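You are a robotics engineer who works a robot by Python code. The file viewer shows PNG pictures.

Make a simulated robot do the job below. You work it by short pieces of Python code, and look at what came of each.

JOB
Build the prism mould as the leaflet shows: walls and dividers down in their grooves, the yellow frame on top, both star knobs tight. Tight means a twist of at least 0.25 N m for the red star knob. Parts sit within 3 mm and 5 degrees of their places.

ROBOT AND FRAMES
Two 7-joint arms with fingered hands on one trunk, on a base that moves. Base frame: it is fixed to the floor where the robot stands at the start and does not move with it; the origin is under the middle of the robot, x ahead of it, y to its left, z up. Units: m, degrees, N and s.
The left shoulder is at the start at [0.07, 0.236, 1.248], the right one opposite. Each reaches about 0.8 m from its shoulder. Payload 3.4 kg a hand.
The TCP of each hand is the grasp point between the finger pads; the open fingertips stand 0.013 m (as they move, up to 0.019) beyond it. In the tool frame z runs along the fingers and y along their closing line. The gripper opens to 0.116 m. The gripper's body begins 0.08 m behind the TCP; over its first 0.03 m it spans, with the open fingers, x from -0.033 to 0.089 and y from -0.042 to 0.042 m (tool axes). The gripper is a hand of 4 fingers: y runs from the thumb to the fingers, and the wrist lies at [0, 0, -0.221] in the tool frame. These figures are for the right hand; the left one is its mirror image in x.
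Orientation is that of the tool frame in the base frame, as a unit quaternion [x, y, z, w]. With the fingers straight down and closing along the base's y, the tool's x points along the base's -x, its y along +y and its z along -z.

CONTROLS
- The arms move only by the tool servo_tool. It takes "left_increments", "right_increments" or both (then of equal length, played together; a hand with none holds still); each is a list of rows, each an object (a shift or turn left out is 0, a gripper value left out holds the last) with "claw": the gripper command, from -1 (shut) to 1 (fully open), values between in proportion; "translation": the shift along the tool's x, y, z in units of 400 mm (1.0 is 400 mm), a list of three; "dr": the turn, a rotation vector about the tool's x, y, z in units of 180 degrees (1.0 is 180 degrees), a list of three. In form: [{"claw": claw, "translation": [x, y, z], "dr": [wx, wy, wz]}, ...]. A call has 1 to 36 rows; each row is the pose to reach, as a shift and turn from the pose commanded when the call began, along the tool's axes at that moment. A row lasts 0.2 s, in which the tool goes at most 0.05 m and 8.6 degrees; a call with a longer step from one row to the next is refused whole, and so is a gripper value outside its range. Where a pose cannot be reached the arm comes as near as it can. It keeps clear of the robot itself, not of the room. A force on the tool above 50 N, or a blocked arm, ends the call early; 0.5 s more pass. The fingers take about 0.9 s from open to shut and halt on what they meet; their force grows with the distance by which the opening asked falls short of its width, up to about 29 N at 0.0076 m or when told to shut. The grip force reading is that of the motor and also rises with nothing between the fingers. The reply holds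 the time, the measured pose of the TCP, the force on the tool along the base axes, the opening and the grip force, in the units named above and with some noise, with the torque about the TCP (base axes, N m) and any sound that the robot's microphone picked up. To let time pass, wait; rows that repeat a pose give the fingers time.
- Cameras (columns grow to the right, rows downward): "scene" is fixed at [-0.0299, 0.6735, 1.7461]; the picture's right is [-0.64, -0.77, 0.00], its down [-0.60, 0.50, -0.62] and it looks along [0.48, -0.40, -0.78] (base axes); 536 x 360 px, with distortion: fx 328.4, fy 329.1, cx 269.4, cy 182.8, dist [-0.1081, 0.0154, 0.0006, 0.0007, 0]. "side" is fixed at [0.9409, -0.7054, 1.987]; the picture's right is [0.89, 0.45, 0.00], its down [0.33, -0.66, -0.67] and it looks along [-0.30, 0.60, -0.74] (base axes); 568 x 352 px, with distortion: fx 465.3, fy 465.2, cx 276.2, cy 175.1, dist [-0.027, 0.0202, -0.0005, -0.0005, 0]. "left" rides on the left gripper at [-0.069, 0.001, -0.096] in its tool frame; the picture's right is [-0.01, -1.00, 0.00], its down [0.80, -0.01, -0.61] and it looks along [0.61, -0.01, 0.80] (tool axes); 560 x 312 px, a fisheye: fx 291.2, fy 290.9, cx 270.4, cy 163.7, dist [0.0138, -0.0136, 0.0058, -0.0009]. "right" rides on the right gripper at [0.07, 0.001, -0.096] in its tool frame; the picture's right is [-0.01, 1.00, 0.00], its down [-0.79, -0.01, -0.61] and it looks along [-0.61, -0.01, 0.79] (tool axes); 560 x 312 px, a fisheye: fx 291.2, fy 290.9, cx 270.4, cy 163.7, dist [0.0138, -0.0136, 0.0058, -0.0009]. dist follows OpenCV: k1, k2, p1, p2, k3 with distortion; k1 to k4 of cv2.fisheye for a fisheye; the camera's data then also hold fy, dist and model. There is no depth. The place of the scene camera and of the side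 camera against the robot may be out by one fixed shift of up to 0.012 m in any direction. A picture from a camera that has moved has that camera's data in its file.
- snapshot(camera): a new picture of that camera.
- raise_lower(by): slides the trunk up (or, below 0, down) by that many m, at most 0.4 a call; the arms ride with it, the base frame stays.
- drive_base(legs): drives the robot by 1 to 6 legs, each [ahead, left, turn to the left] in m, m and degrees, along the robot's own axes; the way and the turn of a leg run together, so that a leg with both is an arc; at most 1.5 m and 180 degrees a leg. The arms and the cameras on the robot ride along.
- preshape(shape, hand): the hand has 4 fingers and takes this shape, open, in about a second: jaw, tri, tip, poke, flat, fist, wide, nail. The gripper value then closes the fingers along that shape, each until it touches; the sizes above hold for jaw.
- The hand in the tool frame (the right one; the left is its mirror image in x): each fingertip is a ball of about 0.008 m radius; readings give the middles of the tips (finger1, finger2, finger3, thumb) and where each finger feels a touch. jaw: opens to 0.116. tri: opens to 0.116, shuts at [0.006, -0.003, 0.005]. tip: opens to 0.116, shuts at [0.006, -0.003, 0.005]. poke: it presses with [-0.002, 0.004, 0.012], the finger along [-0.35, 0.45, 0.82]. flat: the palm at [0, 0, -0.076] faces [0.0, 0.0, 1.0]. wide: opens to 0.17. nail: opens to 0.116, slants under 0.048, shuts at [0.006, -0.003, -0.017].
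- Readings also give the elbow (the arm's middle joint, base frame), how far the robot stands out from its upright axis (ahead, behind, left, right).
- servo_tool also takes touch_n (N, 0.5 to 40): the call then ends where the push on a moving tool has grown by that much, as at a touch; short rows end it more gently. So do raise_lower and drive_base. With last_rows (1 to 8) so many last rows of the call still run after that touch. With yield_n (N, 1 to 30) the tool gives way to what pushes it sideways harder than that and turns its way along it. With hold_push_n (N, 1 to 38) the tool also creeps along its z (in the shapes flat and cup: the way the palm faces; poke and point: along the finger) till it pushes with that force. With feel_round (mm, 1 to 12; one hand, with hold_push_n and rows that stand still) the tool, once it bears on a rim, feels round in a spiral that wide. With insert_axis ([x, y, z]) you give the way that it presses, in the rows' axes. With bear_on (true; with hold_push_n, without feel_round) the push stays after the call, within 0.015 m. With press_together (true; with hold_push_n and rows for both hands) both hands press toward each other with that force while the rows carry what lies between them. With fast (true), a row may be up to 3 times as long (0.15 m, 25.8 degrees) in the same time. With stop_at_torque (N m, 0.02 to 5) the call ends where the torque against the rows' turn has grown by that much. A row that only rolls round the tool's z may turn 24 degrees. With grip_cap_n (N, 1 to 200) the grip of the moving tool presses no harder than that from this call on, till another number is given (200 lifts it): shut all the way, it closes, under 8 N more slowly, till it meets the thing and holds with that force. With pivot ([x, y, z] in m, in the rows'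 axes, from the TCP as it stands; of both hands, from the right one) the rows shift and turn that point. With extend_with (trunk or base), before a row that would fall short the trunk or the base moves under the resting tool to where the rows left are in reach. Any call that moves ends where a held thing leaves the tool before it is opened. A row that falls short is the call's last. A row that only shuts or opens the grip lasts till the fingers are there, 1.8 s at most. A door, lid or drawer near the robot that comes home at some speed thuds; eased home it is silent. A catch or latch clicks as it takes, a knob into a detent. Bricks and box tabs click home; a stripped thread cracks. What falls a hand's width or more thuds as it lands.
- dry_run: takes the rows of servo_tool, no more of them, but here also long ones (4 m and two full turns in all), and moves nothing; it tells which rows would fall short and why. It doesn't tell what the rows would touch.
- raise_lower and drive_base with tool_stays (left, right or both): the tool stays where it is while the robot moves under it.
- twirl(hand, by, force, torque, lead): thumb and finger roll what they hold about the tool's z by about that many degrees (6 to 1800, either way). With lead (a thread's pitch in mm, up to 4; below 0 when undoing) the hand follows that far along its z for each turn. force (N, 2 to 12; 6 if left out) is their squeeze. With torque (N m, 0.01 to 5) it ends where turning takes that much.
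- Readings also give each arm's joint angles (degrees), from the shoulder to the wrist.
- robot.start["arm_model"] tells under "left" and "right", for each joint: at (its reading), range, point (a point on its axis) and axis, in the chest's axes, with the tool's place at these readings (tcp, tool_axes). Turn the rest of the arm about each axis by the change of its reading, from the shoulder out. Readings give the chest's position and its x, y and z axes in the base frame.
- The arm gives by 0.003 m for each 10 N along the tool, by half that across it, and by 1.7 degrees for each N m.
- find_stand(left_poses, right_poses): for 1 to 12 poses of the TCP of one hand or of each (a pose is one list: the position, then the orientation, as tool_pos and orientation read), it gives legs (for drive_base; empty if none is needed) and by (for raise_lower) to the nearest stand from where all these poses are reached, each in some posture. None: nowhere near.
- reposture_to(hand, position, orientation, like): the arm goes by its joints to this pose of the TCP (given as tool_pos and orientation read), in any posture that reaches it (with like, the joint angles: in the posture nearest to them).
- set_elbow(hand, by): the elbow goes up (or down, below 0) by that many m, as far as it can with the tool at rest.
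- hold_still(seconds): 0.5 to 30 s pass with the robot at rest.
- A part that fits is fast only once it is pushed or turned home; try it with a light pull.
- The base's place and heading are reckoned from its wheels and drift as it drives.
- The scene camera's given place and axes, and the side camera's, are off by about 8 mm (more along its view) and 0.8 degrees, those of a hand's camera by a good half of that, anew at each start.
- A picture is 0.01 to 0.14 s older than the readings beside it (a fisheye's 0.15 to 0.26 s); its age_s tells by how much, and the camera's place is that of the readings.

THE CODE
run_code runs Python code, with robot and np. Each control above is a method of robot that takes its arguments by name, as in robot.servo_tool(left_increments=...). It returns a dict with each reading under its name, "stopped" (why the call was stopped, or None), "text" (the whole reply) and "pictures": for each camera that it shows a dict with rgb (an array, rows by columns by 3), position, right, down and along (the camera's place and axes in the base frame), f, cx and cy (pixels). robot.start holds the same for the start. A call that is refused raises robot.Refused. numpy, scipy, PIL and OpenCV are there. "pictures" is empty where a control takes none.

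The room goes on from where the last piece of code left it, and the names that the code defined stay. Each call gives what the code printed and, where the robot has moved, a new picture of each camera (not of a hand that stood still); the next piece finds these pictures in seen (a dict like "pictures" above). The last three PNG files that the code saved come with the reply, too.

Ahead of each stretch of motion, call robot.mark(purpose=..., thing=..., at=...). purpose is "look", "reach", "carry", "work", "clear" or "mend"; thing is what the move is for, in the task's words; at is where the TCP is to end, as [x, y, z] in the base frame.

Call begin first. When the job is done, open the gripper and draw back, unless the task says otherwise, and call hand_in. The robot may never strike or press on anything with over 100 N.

Request:
begin()

```text
The code runs in /workdir/runs/start0.
time_s: 0.0
left_tool_pos: [0.3568, 0.3624, 1.1602]
left_orientation: [0.0, 1.0, -0.001, -0.001]
left_force: [-1.2, -0.6, 0.5]
left_torque: [0.03, 0.0, -0.01]
left_grip_width: 0.1159
left_gripper_force: 0.1
left_shape: jaw
left_fingertips: [[-0.0189, 0.0661, 0.0049], [0.0185, 0.0657, 0.0044], [0.0195, -0.0661, 0.0056], [-0.0187, -0.0657, 0.0059]]
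left_joint angles: [64.7, 83.7, -37.0, 120.5, -77.6, 115.1, -51.7]
left_elbow: [0.1266, 0.5053, 1.2501]
right_tool_pos: [0.2833, 0.0353, 1.1543]
right_orientation: [0.0, 1.0, -0.001, 0.0]
right_force: [-0.1, -0.1, -0.1]
right_torque: [-0.02, 0.0, -0.01]
right_grip_width: 0.1159
right_gripper_force: 0.2
right_shape: jaw
right_fingertips: [[0.0187, 0.0663, 0.0052], [-0.0195, 0.066, 0.0054], [-0.0188, -0.0663, 0.0045], [0.0197, -0.066, 0.0052]]
right_joint angles: [93.1, 7.8, -68.4, 113.5, 102.0, -108.7, 18.3]
right_elbow: [0.3451, -0.2483, 1.2716]
trunk travel left (down, up): [-0.754, 0.186]
robot x, y, heading: [-0.0014, -0.0022, 0.3]
stands out: [0.452, 0.263, 0.575, 0.313]
chest position: [0.0013, 0.0018, 1.2477]
chest axes: [[1.0, 0.0, -0.0021], [0.0, 1.0, -0.0015], [0.0021, 0.0015, 1.0]]
at 0 s; pictures: scene, right, left, side
```

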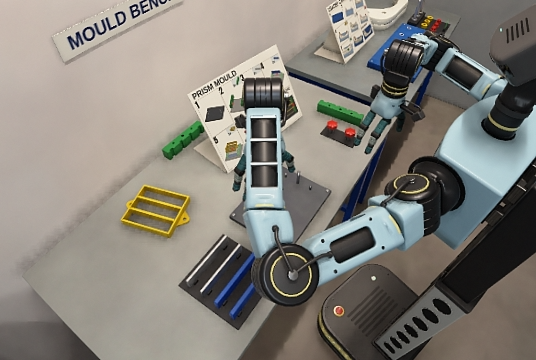

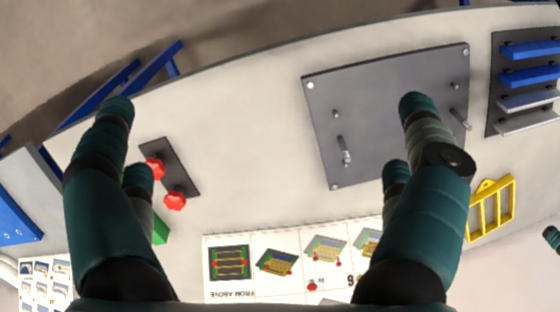

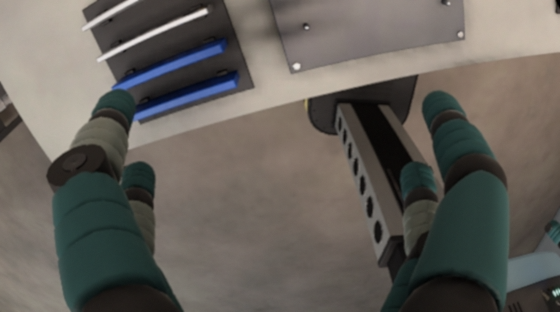

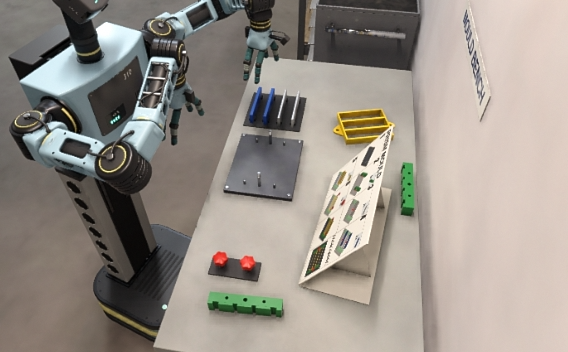

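```python
import cv2, numpy as np, os
from PIL import Image
print(os.getcwd())
print(robot.start.keys())
P0 = robot.start['pictures']
for k,v in P0.items():
    print(k, {kk:(vv if kk!='rgb' else vv.shape) for kk,vv in v.items()})
    Image.fromarray(v['rgb']).save(f'start_{k}.png')
def crop(img, box, s=4, name='c.png'):
    x0,y0,x1,y1=box
    im=cv2.resize(img[y0:y1,x0:x1],None,fx=s,fy=s,interpolation=cv2.INTER_CUBIC)
    Image.fromarray(im).save(name); return im
crop(P0['scene']['rgb'],(150,30,400,200),5,'a.png')
crop(P0['side']['rgb'],(180,60,440,340),4,'b.png')
crop(P0['right']['rgb'],(0,0,560,312),3,'c.png')
print(robot.start['arm_model'])
```

```text
/workdir/runs/start0
dict_keys(['stopped', 'text', 'time_s', 'left_tool_pos', 'left_orientation', 'left_force', 'left_torque', 'left_grip_width', 'left_gripper_force', 'left_shape', 'left_fingertips', 'left_joint angles', 'left_elbow', 'right_tool_pos', 'right_orientation', 'right_force', 'right_torque', 'right_grip_width', 'right_gripper_force', 'right_shape', 'right_fingertips', 'right_joint angles', 'right_elbow', 'trunk travel left (down, up)', 'robot x, y, heading', 'stands out', 'chest position', 'chest axes', 'pictures', 'arm_model'])
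scene {'position': array([-0.0299,  0.6735,  1.7461]), 'right': array([-0.6433, -0.7656,  0.    ]), 'down': array([-0.5977,  0.5022, -0.625 ]), 'along': array([ 0.4785, -0.4021, -0.7807]), 'f': 328.4, 'cx': 269.4, 'cy': 182.8, 'fy': 329.1, 'dist': array([-0.1081,  0.0154,  0.0006,  0.0007,  0.    ]), 'model': 'radial', 'age_s': 0.082, 'rgb': (360, 536, 3)}
right {'position': array([0.2149, 0.0367, 1.2488]), 'right': array([1.01e-02, 1.00e+00, 1.00e-04]), 'down': array([ 0.7956, -0.0081,  0.6057]), 'along': array([ 0.6057, -0.006 , -0.7956]), 'f': 291.2, 'cx': 270.4, 'cy': 163.7, 'fy': 290.9, 'dist': array([ 0.0138, -0.0136,  0.0058, -0.0009]), 'model': 'fisheye', 'age_s': 0.191, 'rgb': (312, 560, 3)}
left {'position': array([0.4258, 0.362 , 1.2568]), 'right': array([ 7.6e-03, -1.0e+00,  9.0e-04]), 'down': array([-0.7945, -0.0056,  0.6072]), 'along': array([-0.6072, -0.0054, -0.7945]), 'f': 291.2, 'cx': 270.4, 'cy': 163.7, 'fy': 290.9, 'dist': array([ 0.0138, -0.0136,  0.0058, -0.0009]), 'model': 'fisheye', 'age_s': 0.221, 'rgb': (312, 560, 3)}
side {'position': array([ 0.9409, -0.7054,  1.987 ]), 'right': array([0.8943, 0.4475, 0.    ]), 'down': array([ 0.331 , -0.6614, -0.6731]), 'along': array([-0.3012,  0.6019, -0.7396]), 'f': 465.3, 'cx': 276.2, 'cy': 175.1, 'fy': 465.2, 'dist': array([-0.027 ,  0.0202, -0.0005, -0.0005,  0.    ]), 'model': 'radial', 'age_s': 0.071, 'rgb': (352, 568, 3)}
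{'left': {'at': [64.66, 83.67, -37.0, 120.49, -77.58, 115.13, -51.67], 'range': [[-66.0, 170.0], [-23.0, 147.0], [-147.0, 147.0], [2.0, 144.0], [-164.0, 164.0], [-115.0, 115.0], [-172.0, 172.0]], 'point': [[0.0673, 0.1673, 0.0005], [0.0673, 0.2342, 0.0006], [0.0755, 0.3157, -0.0031], [0.1199, 0.5041, 0.0016], [0.204, 0.4731, 0.0486], [0.3503, 0.3571, 0.1365], [0.3505, 0.3572, 0.0815]], 'axis': [[0.0, -1.0, -0.0015], [0.426, -0.0014, 0.9047], [-0.0998, -0.994, 0.0455], [0.4618, -0.0867, -0.8828], [-0.7089, 0.5622, -0.426], [0.62, 0.7846, 0.0036], [-0.0034, -0.0019, 1.0]], 'slides': [False, False, False, False, False, False, False], 'tcp': [0.3511, 0.3575, -0.0849], 'tool_axes': [[-1.0, -0.0002, -0.0034], [-0.0002, 1.0, 0.0019], [0.0034, 0.0019, -1.0]]}, 'right': {'at': [93.14, 7.77, -68.42, 113.48, 102.05, -108.75, 18.29], 'range': [[-66.0, 170.0], [-23.0, 147.0], [-147.0, 147.0], [2.0, 144.0], [-164.0, 164.0], [-115.0, 115.0], [-172.0, 172.0]], 'point': [[0.0673, -0.1711, 0.0], [0.0673, -0.238, -0.0001], [0.1485, -0.2491, 0.0045], [0.3409, -0.2486, 0.026], [0.3391, -0.1544, 0.0631], [0.2776, 0.031, 0.1296], [0.2778, 0.0311, 0.0746]], 'axis': [[0.0, -1.0, -0.0015], [0.0569, 0.0015, -0.9984], [0.9892, -0.1353, 0.0561], [-0.1025, -0.3658, 0.925], [-0.2981, 0.8985, 0.3223], [0.9495, 0.3137, 0.0037], [0.0032, 0.0021, -1.0]], 'slides': [False, False, False, False, False, False, False], 'tcp': [0.2783, 0.0315, -0.0918], 'tool_axes': [[-1.0, 0.0002, -0.0032], [0.0002, 1.0, 0.0021], [0.0032, 0.0021, -1.0]]}}
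at 0 s; pictures: a.png, b.png, c.png
```

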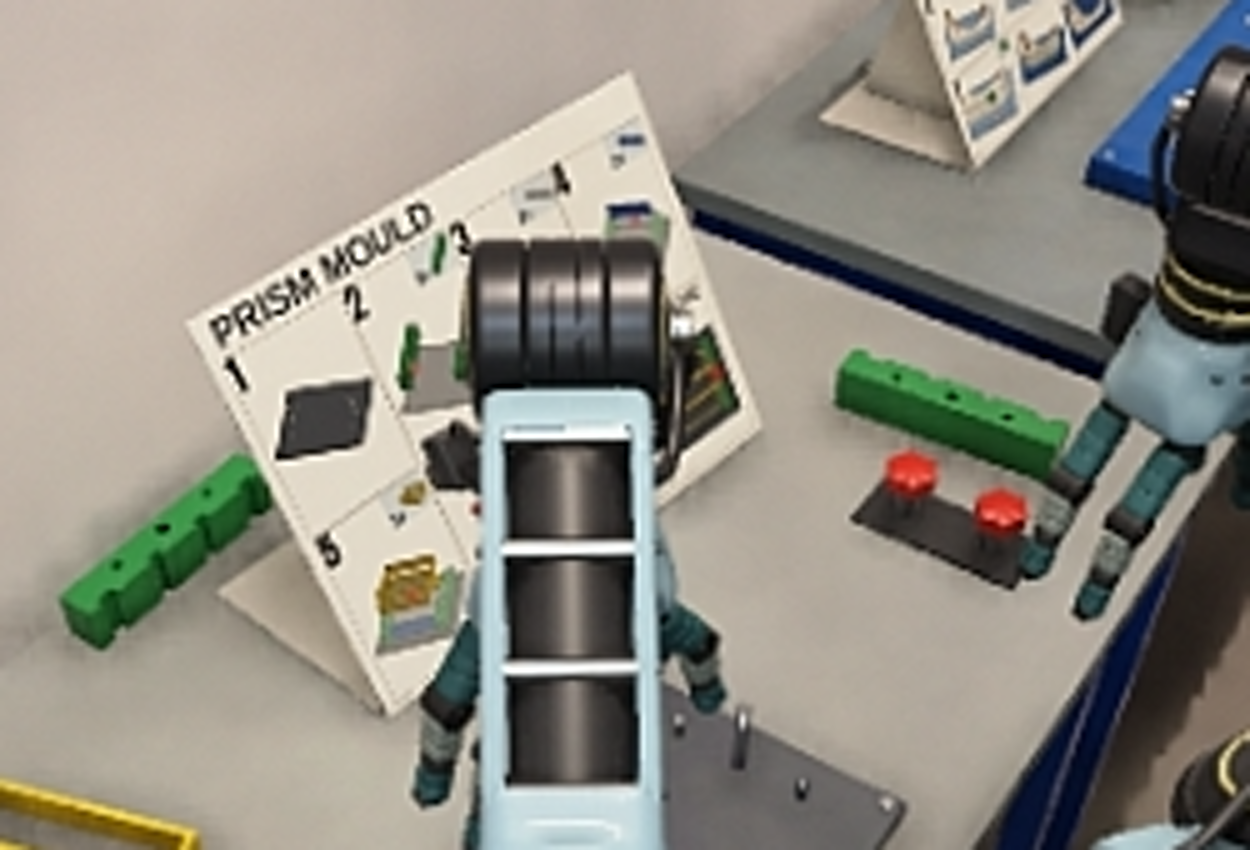

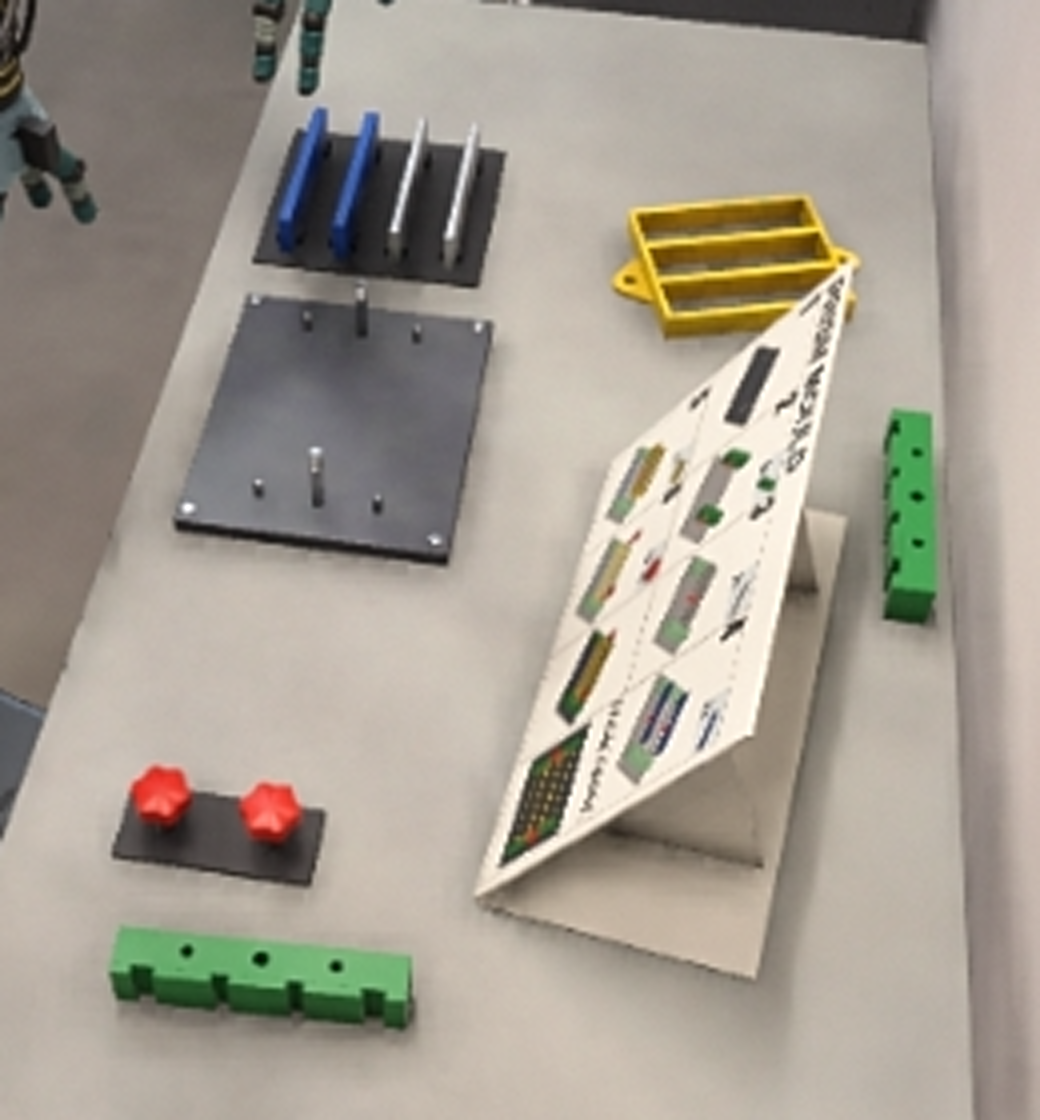

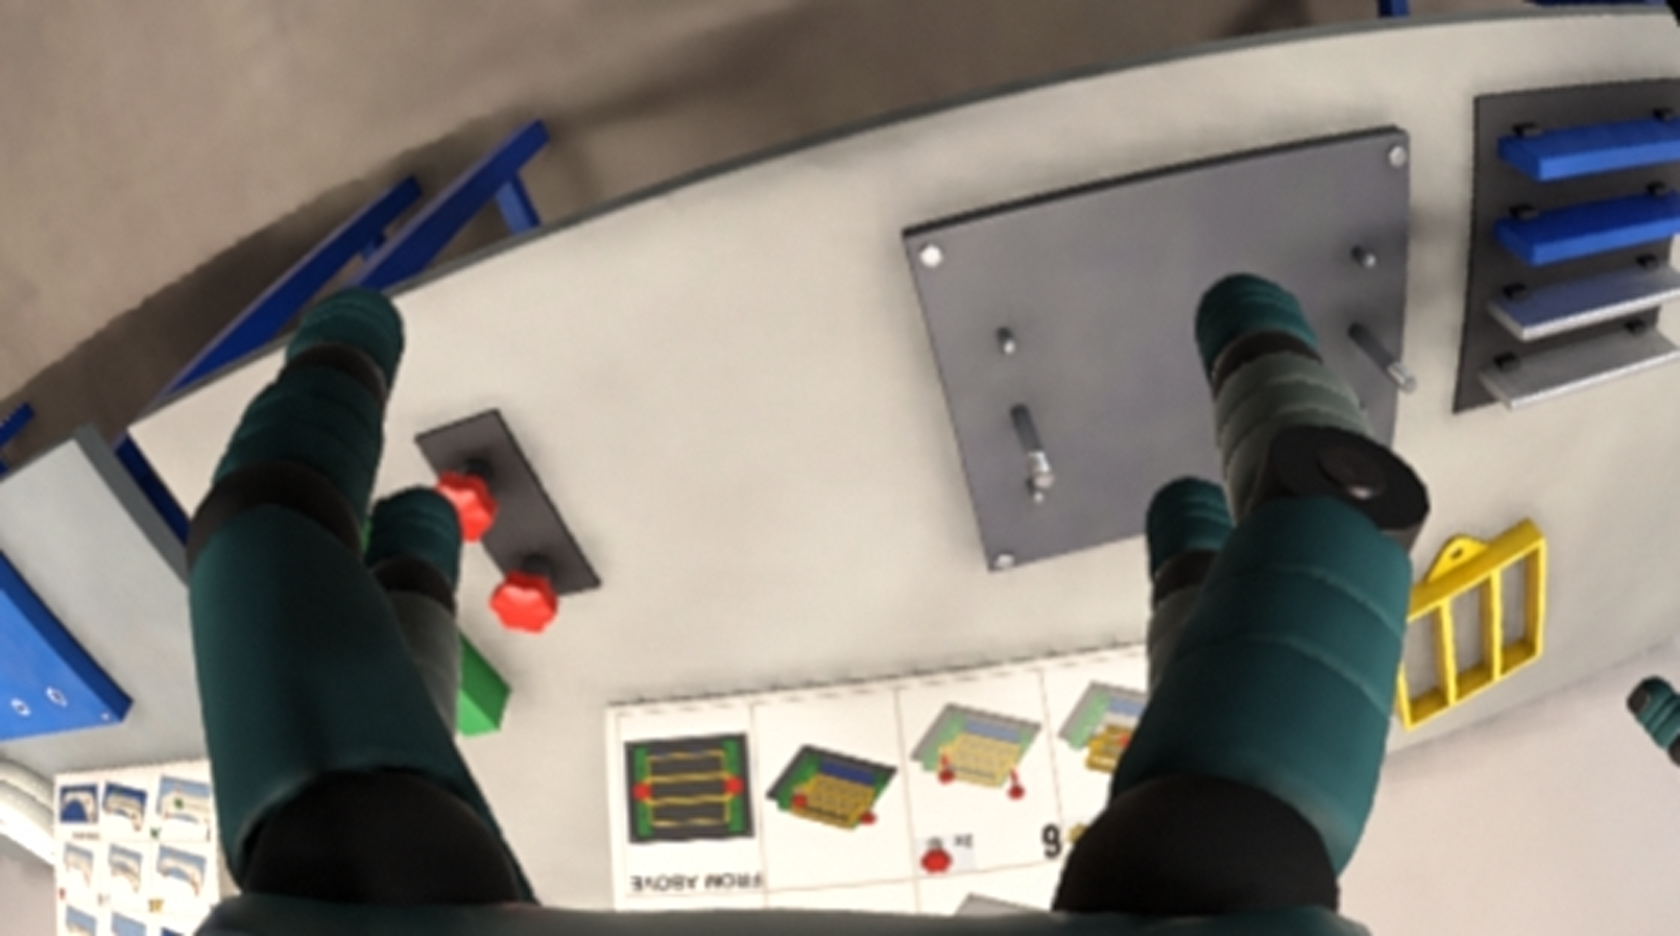

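```python
from scipy.spatial.transform import Rotation as Rot
from scipy.optimize import least_squares
np.set_printoptions(precision=4,suppress=True,linewidth=150)
def camR(c):
    R=np.array([c['right'],c['down'],c['along']],float)
    u,s,vt=np.linalg.svd(R); return u@vt
def proj(c,P):
    P=np.atleast_2d(np.array(P,float)); X=(P-np.array(c['position']))@camR(c).T
    d=c['dist']
    if c['model']=='fisheye':
        r=np.hypot(X[:,0],X[:,1]); th=np.arctan2(r,X[:,2])
        thd=th*(1+d[0]*th**2+d[1]*th**4+d[2]*th**6+d[3]*th**8)
        s=thd/np.maximum(r,1e-12); x=X[:,0]*s; y=X[:,1]*s
    else:
        a=X[:,0]/X[:,2]; b=X[:,1]/X[:,2]; r2=a*a+b*b
        k=1+d[0]*r2+d[1]*r2**2+d[4]*r2**3
        x=a*k+2*d[2]*a*b+d[3]*(r2+2*a*a); y=b*k+d[2]*(r2+2*b*b)+2*d[3]*a*b
    return np.stack([c['f']*x+c['cx'],c['fy']*y+c['cy']],1)
def ray(c,uv):
    uv=np.atleast_2d(np.array(uv,float)); d=c['dist']
    x=(uv[:,0]-c['cx'])/c['f']; y=(uv[:,1]-c['cy'])/c['fy']
    if c['model']=='fisheye':
        thd=np.hypot(x,y); th=thd.copy()
        for _ in range(20): th=thd/(1+d[0]*th**2+d[1]*th**4+d[2]*th**6+d[3]*th**8)
        s=np.sin(th)/np.maximum(thd,1e-12); X=np.stack([x*s,y*s,np.cos(th)],1)
    else:
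        a,b=x.copy(),y.copy()
        for _ in range(30):
            r2=a*a+b*b; k=1+d[0]*r2+d[1]*r2**2+d[4]*r2**3
            a,b=(x-2*d[2]*a*b-d[3]*(r2+2*a*a))/k,(y-d[2]*(r2+2*b*b)-2*d[3]*a*b)/k
        X=np.stack([a,b,np.ones_like(a)],1); X/=np.linalg.norm(X,axis=1)[:,None]
    return X@camR(c)
def onz(c,uv,z):
    r=ray(c,uv); p=np.array(c['position']); t=(z-p[2])/r[:,2]; return p+r*t[:,None]
def tri(obs):
    A=np.zeros((3,3));b=np.zeros(3)
    for c,uv in obs:
        r=ray(c,uv)[0]; M=np.eye(3)-np.outer(r,r); A+=M; b+=M@np.array(c['position'])
    p=np.linalg.solve(A,b)
    return p,[np.round(proj(c,p)[0]-np.array(uv),1) for c,uv in obs]
def snap(cam,n=1):
    ims=[]
    for i in range(n):
        r=robot.snapshot(camera=cam); c=r['pictures'][cam]; ims.append(c['rgb'].astype(float))
    c=dict(c); c['rgb']=np.clip(np.mean(ims,0)+.5,0,255).astype(np.uint8); return c
def zoom(c,box,s,name,pts=None,grid=10,lines=None,gamma=1):
    img=c['rgb'] if isinstance(c,dict) else c
    x0,y0,x1,y1=box
    im=cv2.resize(img[y0:y1,x0:x1],None,fx=s,fy=s,interpolation=cv2.INTER_CUBIC)
    if gamma!=1: im=(255*(im/255.)**gamma).astype(np.uint8)
    f=lambda u,v:(int(round((u-x0+.5)*s-.5)),int(round((v-y0+.5)*s-.5)))
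    if grid:
        for u in range((x0//grid+1)*grid,x1,grid):
            X=f(u,0)[0]; cv2.line(im,(X,0),(X,6),(255,0,255),1); cv2.putText(im,str(u),(X-12,18),0,0.4,(255,0,255),1)
        for v in range((y0//grid+1)*grid,y1,grid):
            Y=f(0,v)[1]; cv2.line(im,(0,Y),(6,Y),(255,0,255),1); cv2.putText(im,str(v),(8,Y+4),0,0.4,(255,0,255),1)
    if pts is not None:
        for u,v in pts: cv2.drawMarker(im,f(u,v),(255,0,255),cv2.MARKER_CROSS,9,1)
    if lines is not None:
        for L in lines: cv2.polylines(im,[np.array([f(u,v) for u,v in L],np.int32)],False,(255,0,255),1,cv2.LINE_AA)
    if name: Image.fromarray(im).save(name)
    return im
S0={k:snap(k,6) for k in ['scene','side','left','right']}
zoom(S0['side'],(215,80,325,205),9,'a.png')
zoom(S0['right'],(290,20,560,200),5,'b.png',grid=20)
zoom(S0['scene'],(110,160,340,335),6,'c.png',grid=20)
```

```text
at 0 s; pictures: a.png, b.png, c.png
```

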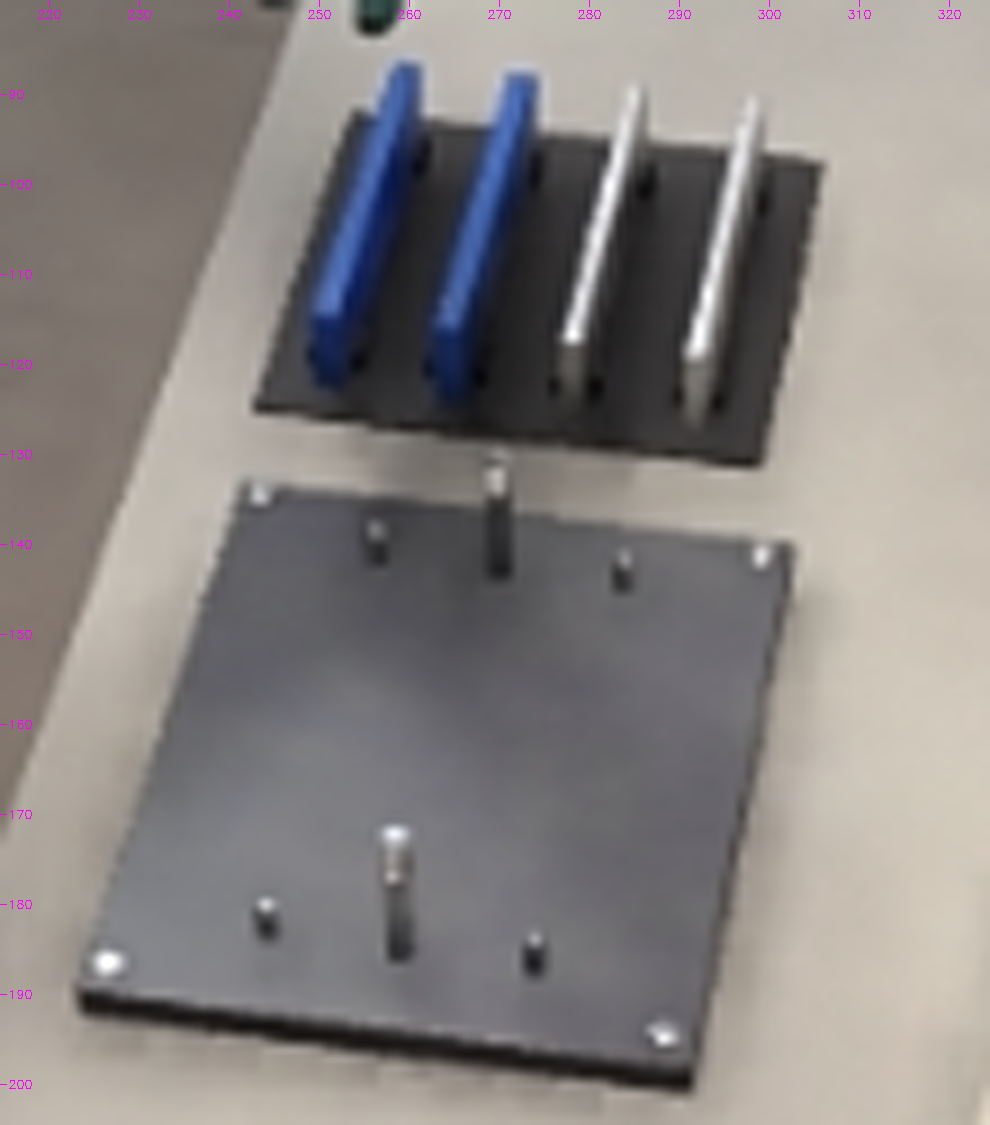

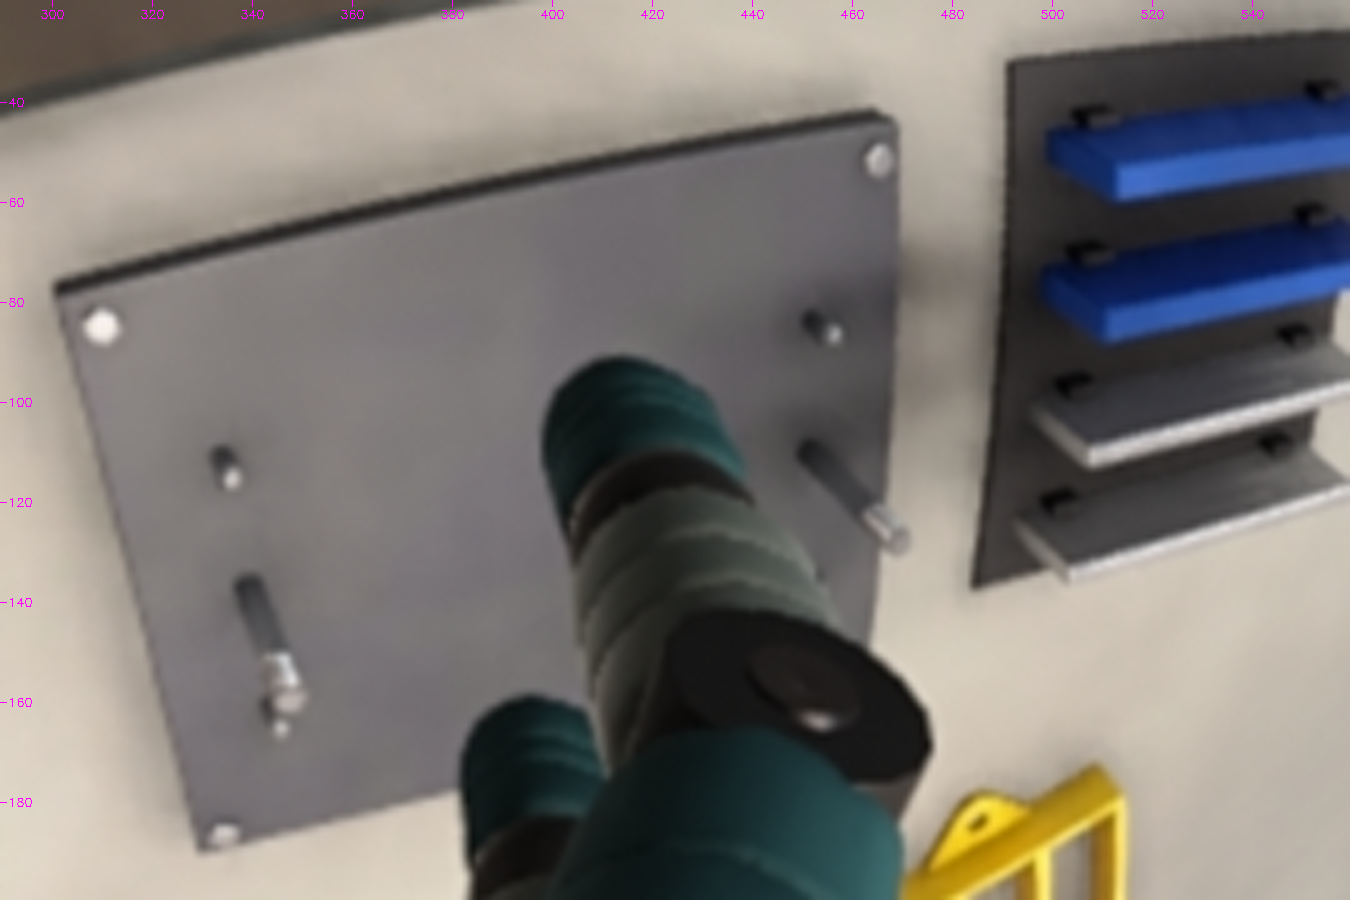

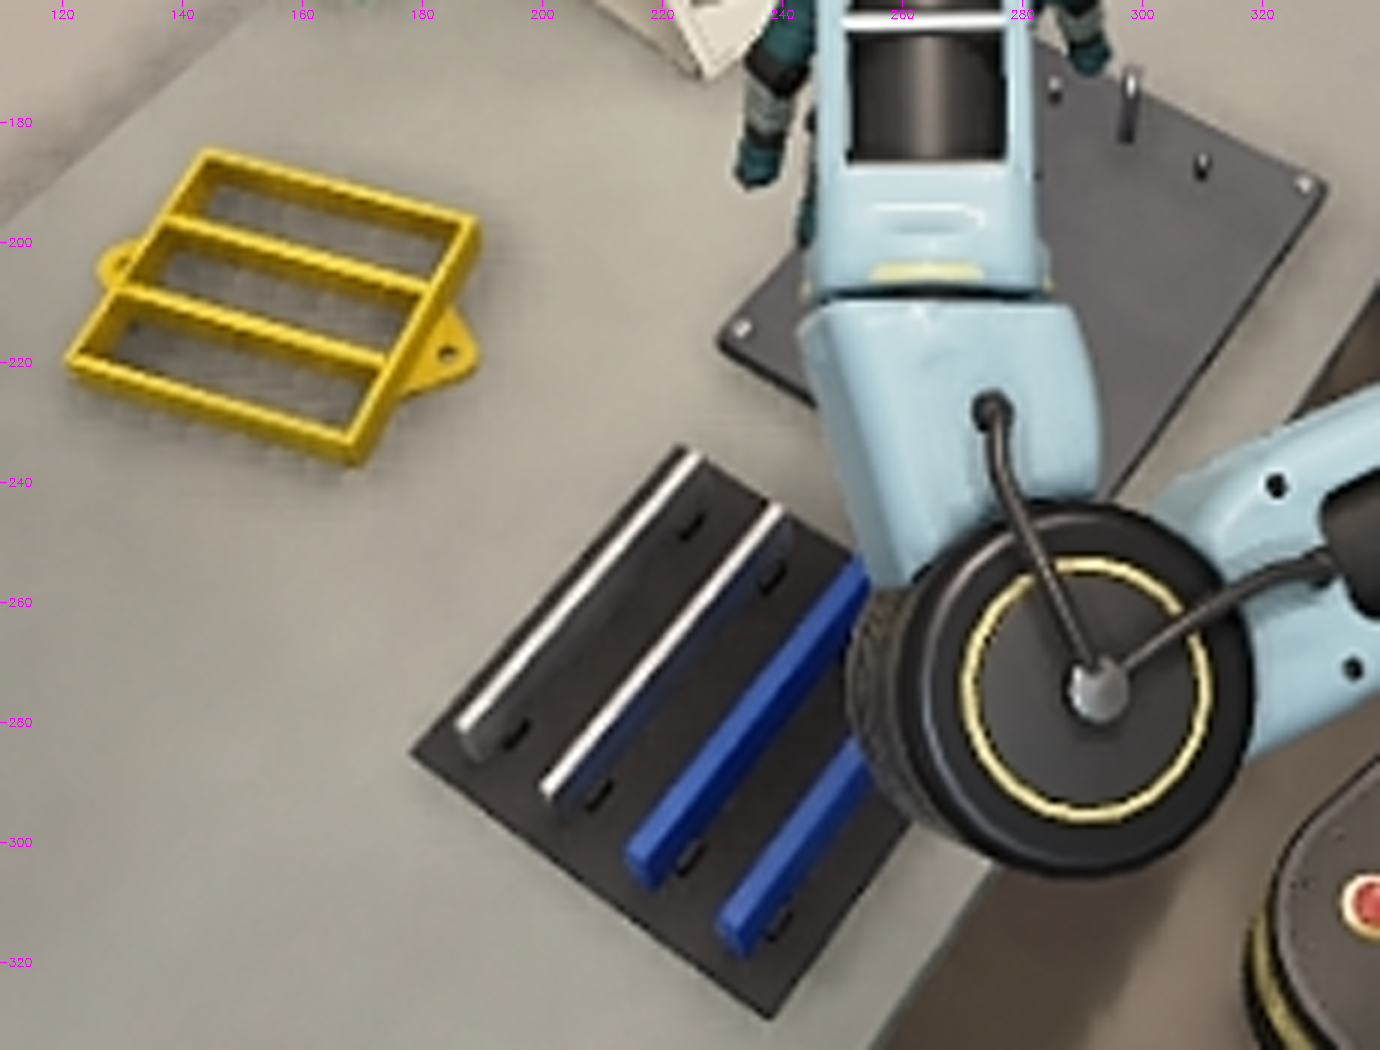

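```python
zoom(S0['left'],(60,0,500,140),3,'a.png',grid=20)
zoom(S0['side'],(195,235,305,330),10,'b.png')
zoom(S0['side'],(325,100,435,225),9,'c.png')
```

```text
at 0 s; pictures: a.png, b.png, c.png
```

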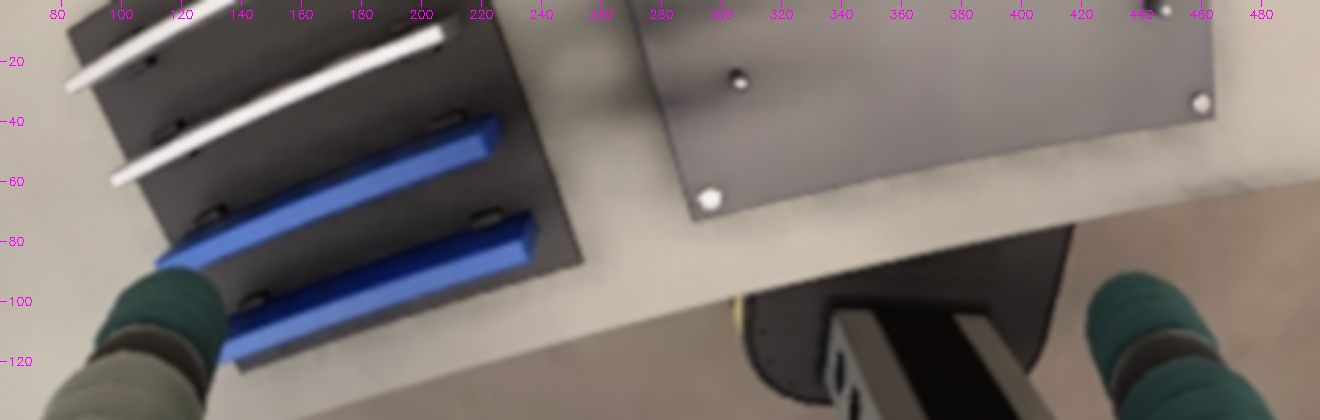

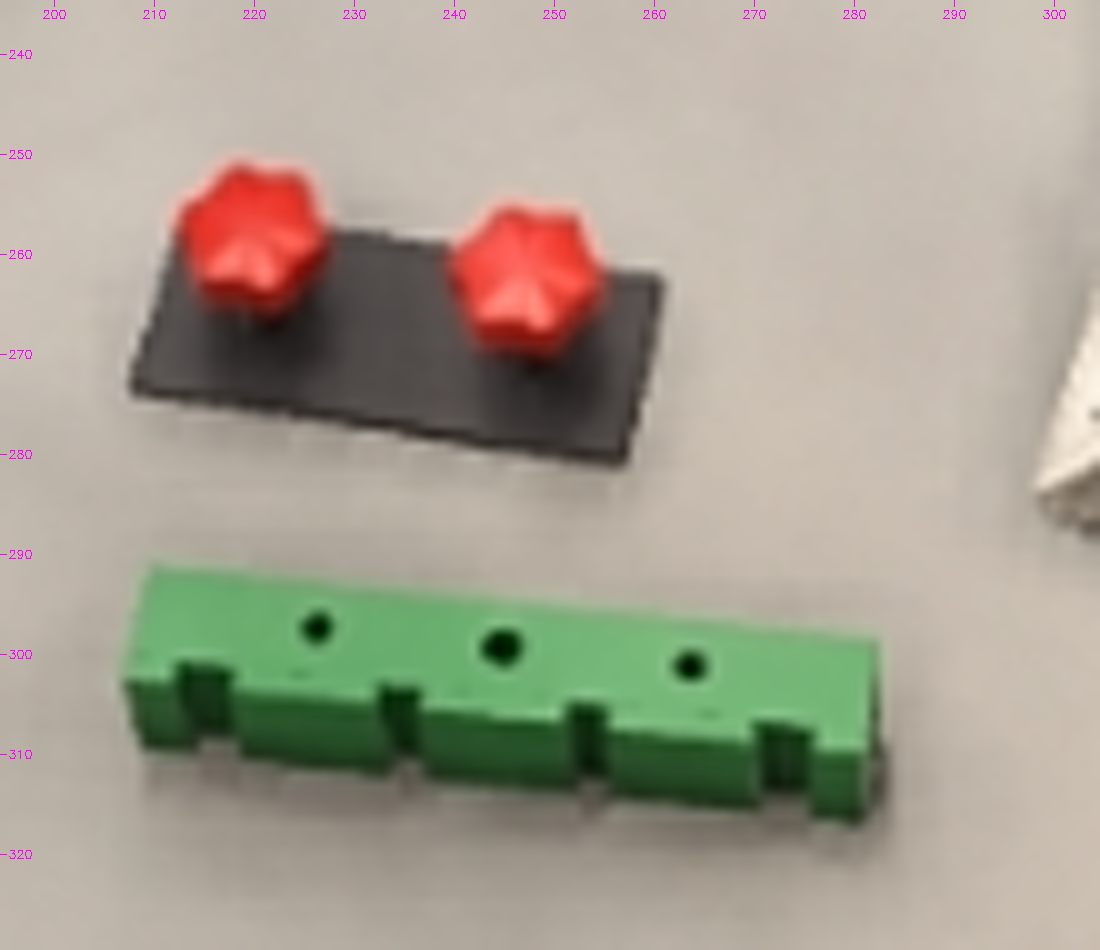

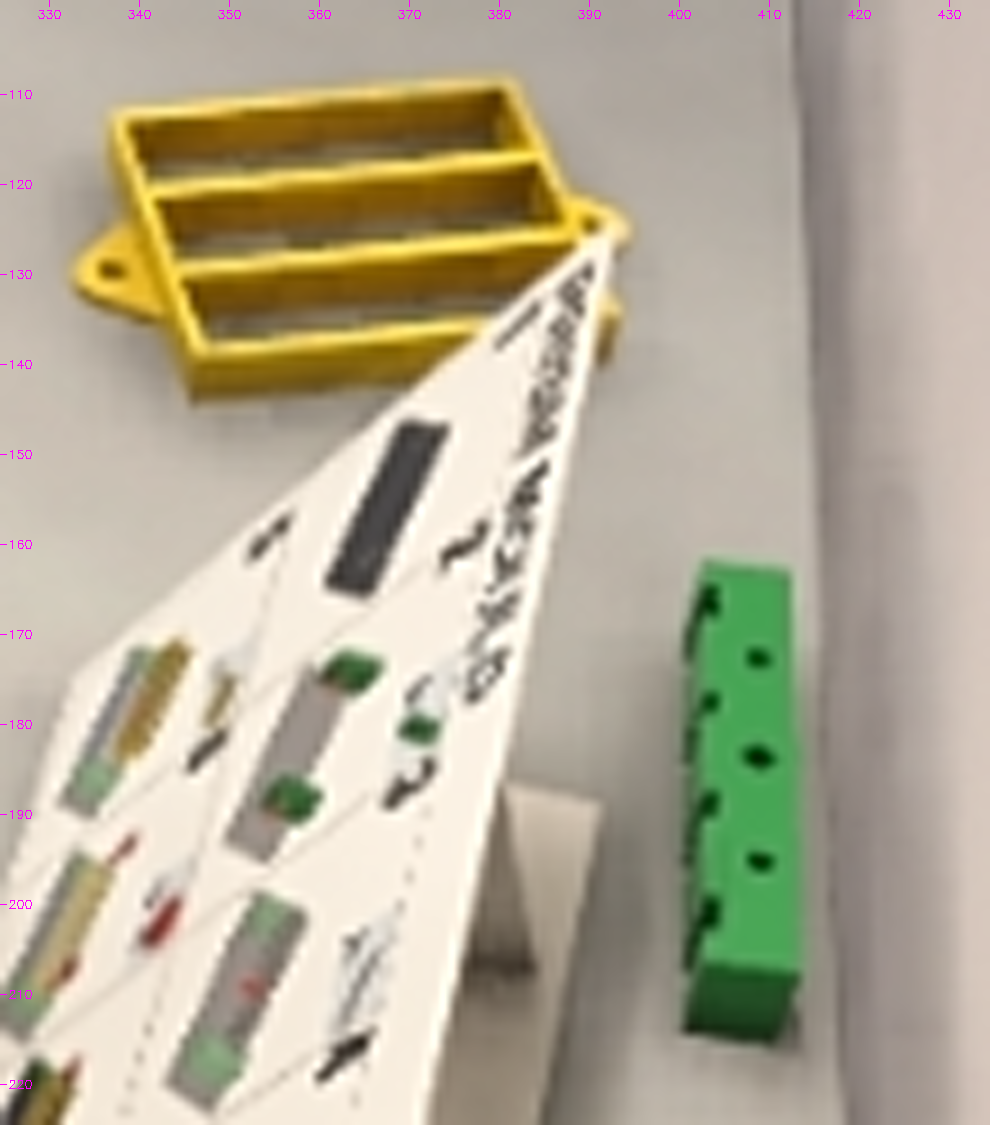

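```python
zoom(S0['scene'],(295,85,385,160),12,'a.png')
zoom(S0['scene'],(150,100,240,180),12,'b.png')
zoom(S0['right'],(120,120,230,255),8,'c.png')
```

```text
at 0 s; pictures: a.png, b.png, c.png
```

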